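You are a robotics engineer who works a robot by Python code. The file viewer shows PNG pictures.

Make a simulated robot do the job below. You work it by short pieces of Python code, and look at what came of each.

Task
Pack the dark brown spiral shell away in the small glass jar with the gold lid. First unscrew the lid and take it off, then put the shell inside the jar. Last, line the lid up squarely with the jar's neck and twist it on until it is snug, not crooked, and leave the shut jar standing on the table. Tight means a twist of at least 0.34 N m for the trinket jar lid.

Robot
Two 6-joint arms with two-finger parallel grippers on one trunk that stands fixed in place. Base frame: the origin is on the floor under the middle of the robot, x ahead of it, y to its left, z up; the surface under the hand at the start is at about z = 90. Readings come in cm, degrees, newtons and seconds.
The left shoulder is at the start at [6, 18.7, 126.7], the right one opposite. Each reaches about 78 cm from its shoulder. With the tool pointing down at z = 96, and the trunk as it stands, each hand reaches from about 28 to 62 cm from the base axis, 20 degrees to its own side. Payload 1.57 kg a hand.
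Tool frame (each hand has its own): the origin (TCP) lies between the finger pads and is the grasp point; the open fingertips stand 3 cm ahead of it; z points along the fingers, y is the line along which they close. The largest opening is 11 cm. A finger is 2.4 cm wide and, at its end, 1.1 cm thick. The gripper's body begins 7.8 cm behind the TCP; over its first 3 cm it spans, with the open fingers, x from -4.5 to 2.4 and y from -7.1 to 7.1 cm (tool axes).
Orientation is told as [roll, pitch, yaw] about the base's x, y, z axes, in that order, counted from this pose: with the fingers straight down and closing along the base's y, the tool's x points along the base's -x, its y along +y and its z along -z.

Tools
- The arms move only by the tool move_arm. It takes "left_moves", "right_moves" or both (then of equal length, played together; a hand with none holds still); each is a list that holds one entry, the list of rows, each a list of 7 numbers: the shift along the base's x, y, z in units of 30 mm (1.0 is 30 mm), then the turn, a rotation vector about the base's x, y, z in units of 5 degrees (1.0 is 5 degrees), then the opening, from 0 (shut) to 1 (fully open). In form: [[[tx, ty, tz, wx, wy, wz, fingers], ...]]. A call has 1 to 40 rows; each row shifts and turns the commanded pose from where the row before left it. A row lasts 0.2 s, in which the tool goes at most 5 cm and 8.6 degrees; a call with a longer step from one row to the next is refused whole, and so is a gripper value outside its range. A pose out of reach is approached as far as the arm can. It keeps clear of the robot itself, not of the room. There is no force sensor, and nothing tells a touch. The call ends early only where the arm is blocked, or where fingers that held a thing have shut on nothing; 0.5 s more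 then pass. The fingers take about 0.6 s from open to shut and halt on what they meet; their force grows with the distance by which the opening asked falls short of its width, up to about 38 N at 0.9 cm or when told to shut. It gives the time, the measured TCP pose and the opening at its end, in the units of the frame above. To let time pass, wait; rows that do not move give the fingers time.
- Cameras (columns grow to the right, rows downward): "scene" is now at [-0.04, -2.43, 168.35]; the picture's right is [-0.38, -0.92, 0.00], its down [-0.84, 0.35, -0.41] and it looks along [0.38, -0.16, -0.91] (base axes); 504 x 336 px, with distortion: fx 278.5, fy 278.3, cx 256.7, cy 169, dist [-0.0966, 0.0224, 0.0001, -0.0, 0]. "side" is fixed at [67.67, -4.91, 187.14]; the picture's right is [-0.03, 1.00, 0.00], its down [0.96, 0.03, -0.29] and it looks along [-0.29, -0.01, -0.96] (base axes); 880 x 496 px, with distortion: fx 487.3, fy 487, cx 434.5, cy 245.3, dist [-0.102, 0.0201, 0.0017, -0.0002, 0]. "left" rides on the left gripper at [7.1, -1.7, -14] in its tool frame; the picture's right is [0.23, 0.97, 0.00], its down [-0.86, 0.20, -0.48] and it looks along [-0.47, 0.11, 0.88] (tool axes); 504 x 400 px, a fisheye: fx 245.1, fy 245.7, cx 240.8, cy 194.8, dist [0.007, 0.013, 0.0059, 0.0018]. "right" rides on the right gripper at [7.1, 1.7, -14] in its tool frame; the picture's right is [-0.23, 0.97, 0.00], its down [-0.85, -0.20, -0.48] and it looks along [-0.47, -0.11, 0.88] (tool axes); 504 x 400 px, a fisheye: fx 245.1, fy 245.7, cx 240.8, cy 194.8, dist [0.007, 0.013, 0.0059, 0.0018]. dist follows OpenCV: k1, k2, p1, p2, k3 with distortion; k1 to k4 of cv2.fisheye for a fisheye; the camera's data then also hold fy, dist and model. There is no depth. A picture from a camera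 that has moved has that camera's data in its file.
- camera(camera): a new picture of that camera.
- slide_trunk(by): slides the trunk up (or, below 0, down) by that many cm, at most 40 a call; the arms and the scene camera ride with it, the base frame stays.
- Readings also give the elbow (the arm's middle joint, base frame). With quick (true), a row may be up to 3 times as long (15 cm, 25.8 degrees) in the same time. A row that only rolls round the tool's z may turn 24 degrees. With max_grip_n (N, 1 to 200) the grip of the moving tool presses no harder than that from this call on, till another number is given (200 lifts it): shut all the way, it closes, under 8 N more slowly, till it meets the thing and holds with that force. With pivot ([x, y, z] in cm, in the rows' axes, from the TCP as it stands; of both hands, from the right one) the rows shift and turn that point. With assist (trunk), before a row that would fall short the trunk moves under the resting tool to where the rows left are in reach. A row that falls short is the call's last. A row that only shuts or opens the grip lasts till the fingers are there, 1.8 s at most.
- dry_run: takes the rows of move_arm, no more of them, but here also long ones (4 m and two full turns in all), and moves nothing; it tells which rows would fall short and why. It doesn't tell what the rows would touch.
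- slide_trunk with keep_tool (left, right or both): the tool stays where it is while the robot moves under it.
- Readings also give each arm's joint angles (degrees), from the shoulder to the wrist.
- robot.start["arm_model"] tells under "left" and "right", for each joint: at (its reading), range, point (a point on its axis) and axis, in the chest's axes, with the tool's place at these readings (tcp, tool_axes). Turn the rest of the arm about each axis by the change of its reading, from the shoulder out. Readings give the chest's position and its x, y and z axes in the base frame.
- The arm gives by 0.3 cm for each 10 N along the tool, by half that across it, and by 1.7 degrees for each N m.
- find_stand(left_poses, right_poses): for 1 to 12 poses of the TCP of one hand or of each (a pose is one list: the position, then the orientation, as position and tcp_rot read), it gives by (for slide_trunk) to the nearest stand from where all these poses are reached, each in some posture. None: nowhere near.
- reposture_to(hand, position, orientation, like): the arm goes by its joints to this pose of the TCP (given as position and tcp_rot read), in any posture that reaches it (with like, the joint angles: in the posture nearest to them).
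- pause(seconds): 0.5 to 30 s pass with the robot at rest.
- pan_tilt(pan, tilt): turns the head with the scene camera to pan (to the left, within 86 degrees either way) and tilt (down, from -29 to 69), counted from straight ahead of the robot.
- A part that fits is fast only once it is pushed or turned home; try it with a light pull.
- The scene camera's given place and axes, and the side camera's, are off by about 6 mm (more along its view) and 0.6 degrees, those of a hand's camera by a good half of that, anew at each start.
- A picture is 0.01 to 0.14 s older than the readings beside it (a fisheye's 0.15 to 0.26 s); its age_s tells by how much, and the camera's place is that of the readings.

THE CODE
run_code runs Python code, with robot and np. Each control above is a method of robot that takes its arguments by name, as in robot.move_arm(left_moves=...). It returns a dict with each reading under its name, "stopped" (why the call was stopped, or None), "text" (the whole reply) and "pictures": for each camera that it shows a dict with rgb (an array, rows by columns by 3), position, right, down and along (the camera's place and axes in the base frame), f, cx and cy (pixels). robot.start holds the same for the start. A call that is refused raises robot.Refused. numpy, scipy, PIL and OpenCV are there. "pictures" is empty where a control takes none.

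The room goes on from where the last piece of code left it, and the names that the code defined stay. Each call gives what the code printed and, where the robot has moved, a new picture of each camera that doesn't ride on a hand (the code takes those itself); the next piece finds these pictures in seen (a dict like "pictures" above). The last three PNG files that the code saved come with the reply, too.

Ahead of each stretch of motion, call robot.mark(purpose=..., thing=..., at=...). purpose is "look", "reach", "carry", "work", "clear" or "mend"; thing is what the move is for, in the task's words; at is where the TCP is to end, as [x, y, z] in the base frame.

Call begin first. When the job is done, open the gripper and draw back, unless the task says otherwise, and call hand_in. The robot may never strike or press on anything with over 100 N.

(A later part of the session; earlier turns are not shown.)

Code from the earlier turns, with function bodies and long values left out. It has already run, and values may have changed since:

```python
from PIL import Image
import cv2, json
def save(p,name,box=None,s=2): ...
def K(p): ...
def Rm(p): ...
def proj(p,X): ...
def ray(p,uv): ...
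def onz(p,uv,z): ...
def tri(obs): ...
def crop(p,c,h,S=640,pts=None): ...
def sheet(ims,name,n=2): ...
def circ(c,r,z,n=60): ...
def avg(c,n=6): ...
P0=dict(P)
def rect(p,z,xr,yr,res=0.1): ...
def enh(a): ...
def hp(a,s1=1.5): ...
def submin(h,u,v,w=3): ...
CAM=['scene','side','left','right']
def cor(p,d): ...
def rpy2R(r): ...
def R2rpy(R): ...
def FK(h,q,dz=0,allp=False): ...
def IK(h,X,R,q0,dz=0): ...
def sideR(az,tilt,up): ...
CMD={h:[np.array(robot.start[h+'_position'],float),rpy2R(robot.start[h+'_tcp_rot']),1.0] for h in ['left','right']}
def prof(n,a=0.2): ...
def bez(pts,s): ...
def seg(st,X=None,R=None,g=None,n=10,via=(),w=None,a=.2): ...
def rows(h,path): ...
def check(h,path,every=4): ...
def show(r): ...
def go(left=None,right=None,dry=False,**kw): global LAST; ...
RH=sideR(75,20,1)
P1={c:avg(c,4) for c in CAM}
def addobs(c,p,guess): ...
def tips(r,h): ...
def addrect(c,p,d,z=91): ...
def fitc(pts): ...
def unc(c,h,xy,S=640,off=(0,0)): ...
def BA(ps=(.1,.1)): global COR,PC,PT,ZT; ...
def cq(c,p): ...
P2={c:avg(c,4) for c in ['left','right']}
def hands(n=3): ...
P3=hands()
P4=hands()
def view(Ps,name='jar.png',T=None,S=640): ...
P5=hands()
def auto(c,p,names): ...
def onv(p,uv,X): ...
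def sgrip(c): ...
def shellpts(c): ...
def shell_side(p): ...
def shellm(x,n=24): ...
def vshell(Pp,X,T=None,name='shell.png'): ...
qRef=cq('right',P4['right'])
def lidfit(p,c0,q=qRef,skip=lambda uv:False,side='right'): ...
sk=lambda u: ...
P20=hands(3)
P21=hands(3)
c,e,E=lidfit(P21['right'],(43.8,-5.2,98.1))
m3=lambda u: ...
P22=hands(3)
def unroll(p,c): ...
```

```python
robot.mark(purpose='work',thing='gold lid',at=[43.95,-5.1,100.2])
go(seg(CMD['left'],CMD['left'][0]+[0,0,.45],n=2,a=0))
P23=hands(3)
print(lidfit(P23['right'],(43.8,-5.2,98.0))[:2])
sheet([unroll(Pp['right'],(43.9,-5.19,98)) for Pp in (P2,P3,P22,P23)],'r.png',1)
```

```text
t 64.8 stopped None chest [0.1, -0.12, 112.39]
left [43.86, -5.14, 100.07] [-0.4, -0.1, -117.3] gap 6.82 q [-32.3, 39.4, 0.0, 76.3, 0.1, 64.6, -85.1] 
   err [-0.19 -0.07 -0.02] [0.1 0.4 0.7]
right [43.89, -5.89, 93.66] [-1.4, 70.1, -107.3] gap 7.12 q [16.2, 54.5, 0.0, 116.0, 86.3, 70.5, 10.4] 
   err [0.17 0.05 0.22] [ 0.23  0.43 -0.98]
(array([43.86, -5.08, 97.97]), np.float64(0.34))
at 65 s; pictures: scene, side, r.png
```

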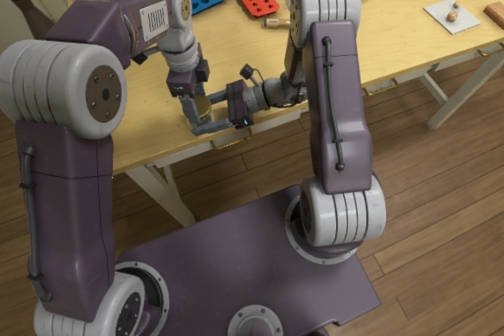

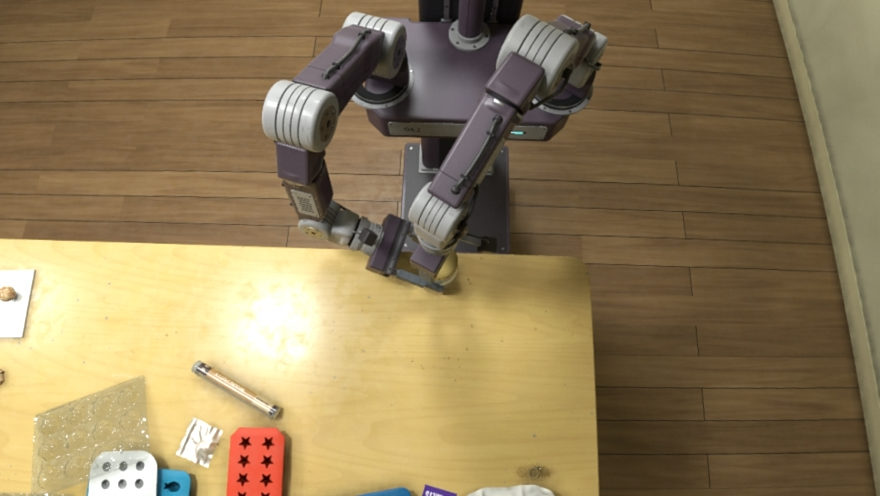

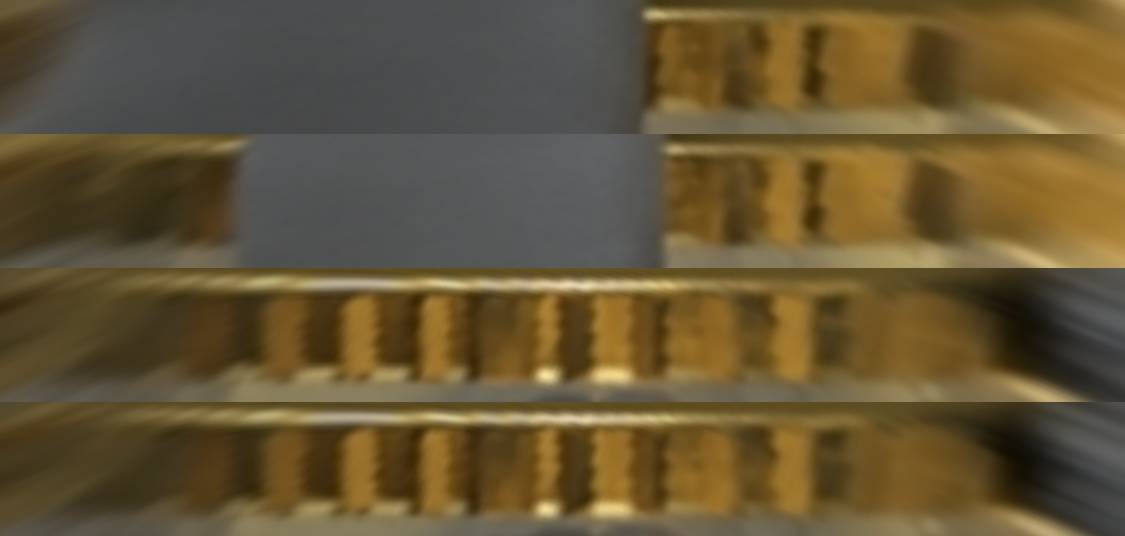

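```python
L0=CMD['left'];Rr=CMD['right']
st=[L0[0],L0[1],.82]
pl=[st,st]+seg(st,(42,8,112),g=1,n=14,via=[L0[0]+[0,0,8]],a=.3)
pr=[[Rr[0],Rr[1],0]]*3+[[Rr[0],Rr[1],.72],[Rr[0],Rr[1],.9],[Rr[0],Rr[1],1]]
pr+=seg(pr[-1],Rr[0]-RH[:,2]*12+[0,0,3],n=10,via=[Rr[0]-RH[:,2]*7],a=.3)
check('left',pl,5);check('right',pr,5)
d=robot.dry_run(left_moves=rows('left',pl),right_moves=rows('right',pr))['text'];print(d)
if 'every row is in reach' in d:
    robot.mark(purpose='clear',thing='small glass jar with the gold lid',at=[42.,8.,112.])
    go(pl,pr)
    PE={c:avg(c,3) for c in CAM}
    sheet([crop(P1['right'],(250,140),60),crop(PE['right'],proj(cq('right',PE['right']),[43.9,-5,94.3])[0],50),crop(P0['side'],(440,264),30),crop(PE['side'],(440,264),30)],'jar.png')
    Image.fromarray(np.vstack([P0['side']['rgb'][230:],PE['side']['rgb'][230:]])).save('s.png')
```

```text
left n 16 max step 2.27 0.0
0 [ 44.   -5.1 100.1] [-32.  40.   0.  76.   0.  64. -86.] 0.0
5 [ 44.   -4.6 103. ] [-31.  37.   0.  74.   0.  69. -87.] 0.0
10 [ 43.    1.4 109.3] [-25.  26.   0.  78.   0.  76. -93.] 0.0
15 [ 42.   8. 112.] [ -16.   19.    0.   84.    0.   78. -102.] 0.0
right n 16 max step 1.93 0.0
0 [43.7 -5.9 93.4] [ 16.  55.   0. 114.  85.  71.  11.] 0.0
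5 [43.7 -5.9 93.4] [ 16.  55.   0. 114.  85.  71.  11.] 0.0
10 [ 42.1 -11.8  96.4] [ 26.  50.   0. 115.  74.  74.  15.] 0.0
15 [ 40.8 -16.8 100.5] [ 35.  44.   0. 113.  64.  79.  22.] 0.0
every row is in reach
t 68.9 stopped None chest [0.05, -0.11, 112.39]
left [42.07, 7.79, 112.17] [-0.2, 0.0, -118.0] gap 10.9 q [-16.8, 18.6, 0.0, 82.9, -0.1, 78.6, -101.1] 
   err [ 0.07 -0.21  0.17] [ 0.09  0.18 -0.  ]
right [40.78, -16.84, 100.61] [-1.1, 70.0, -106.1] gap 11.01 q [34.9, 43.5, 0.0, 113.5, 64.2, 79.1, 22.3] 
   err [-0.02 -0.01  0.06] [ 0.1   0.36 -0.07]
at 69 s; pictures: scene, side, jar.png, s.png
```

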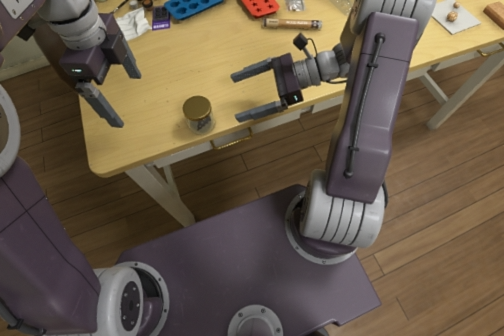

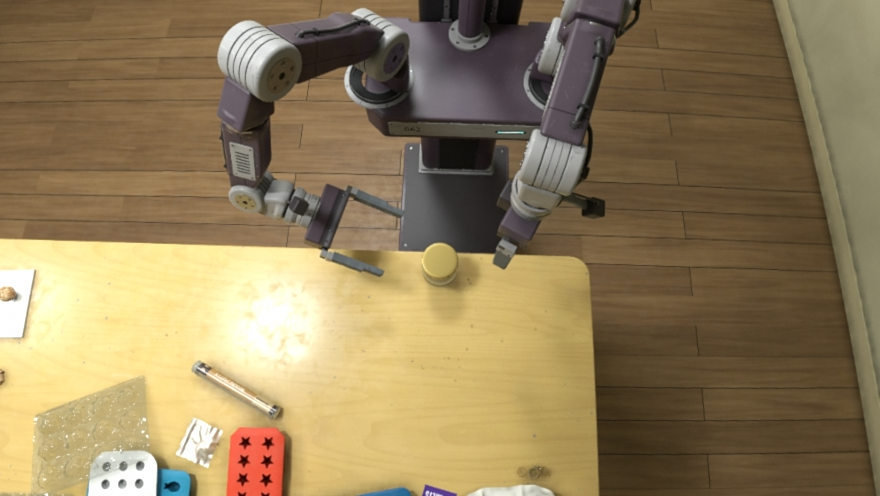

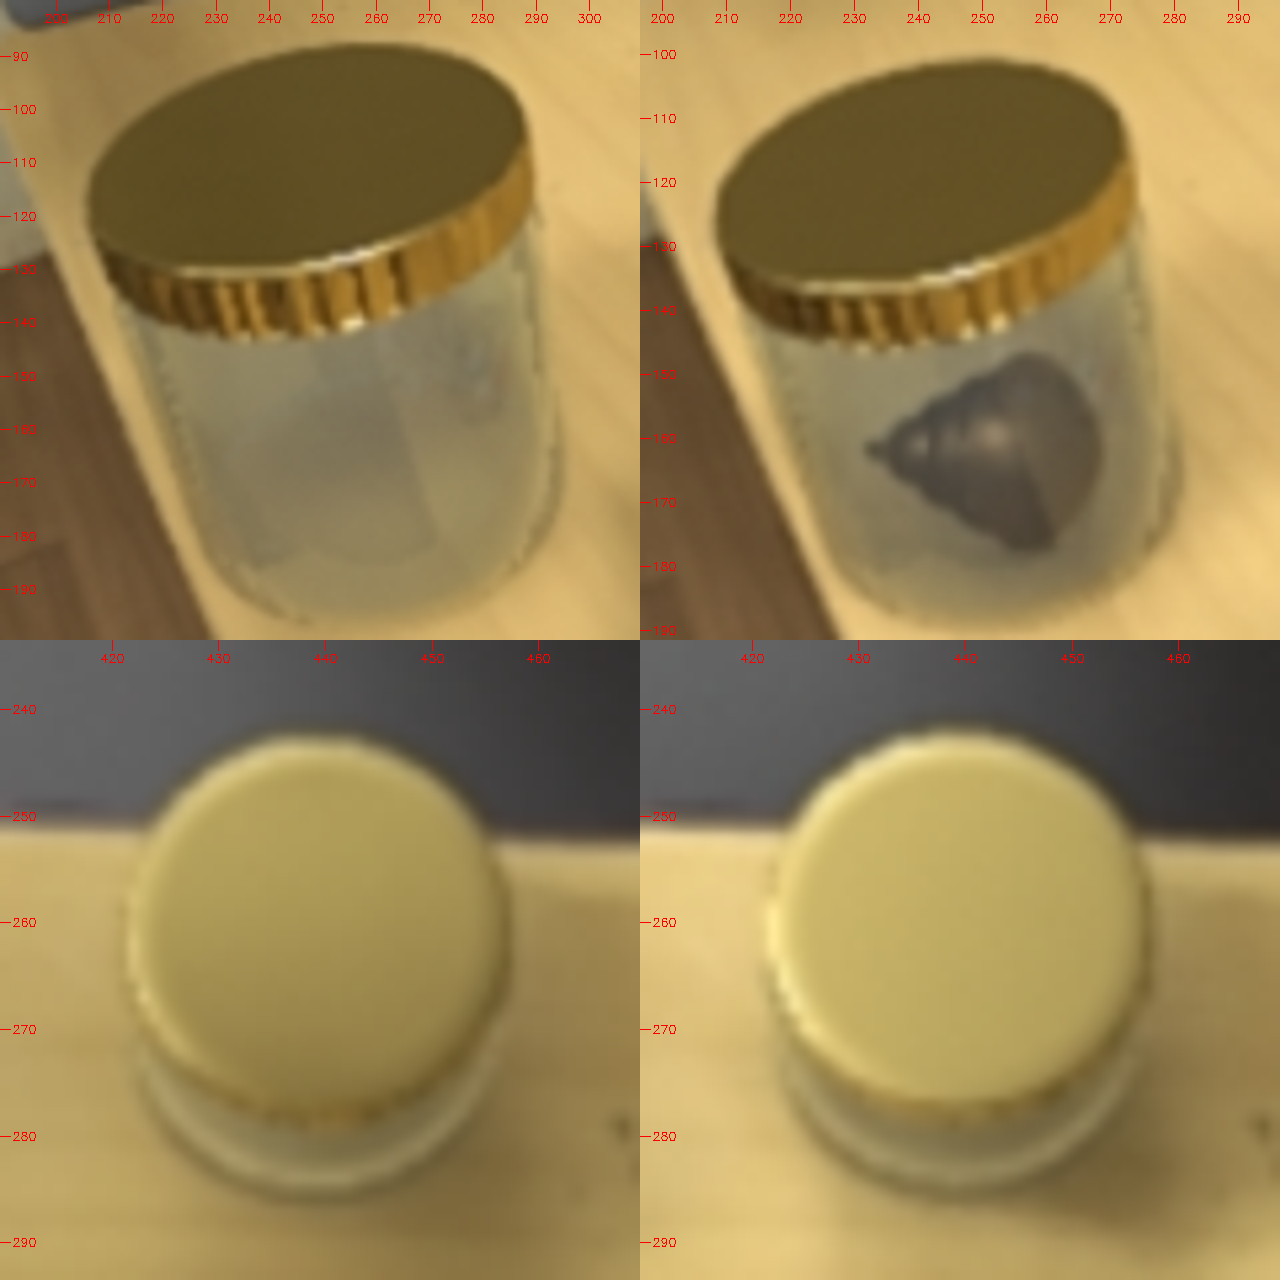

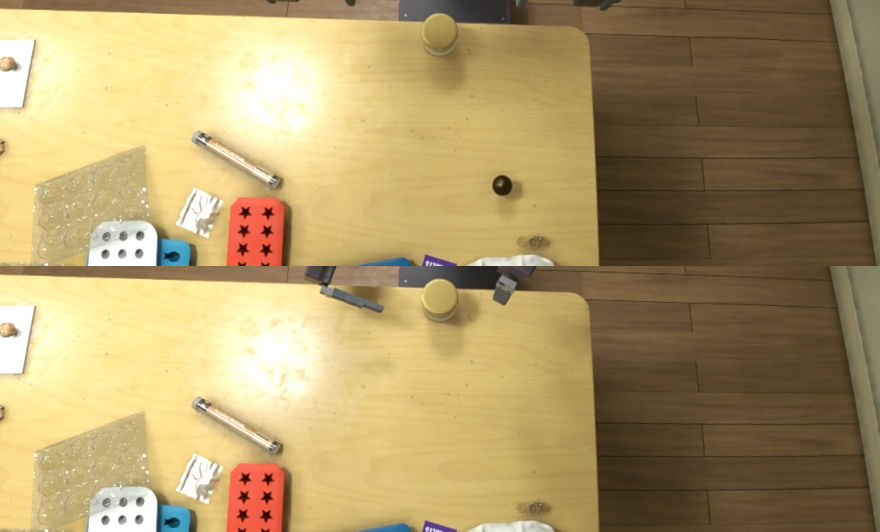

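Request:
hand_in()

```text
Handed in.
```

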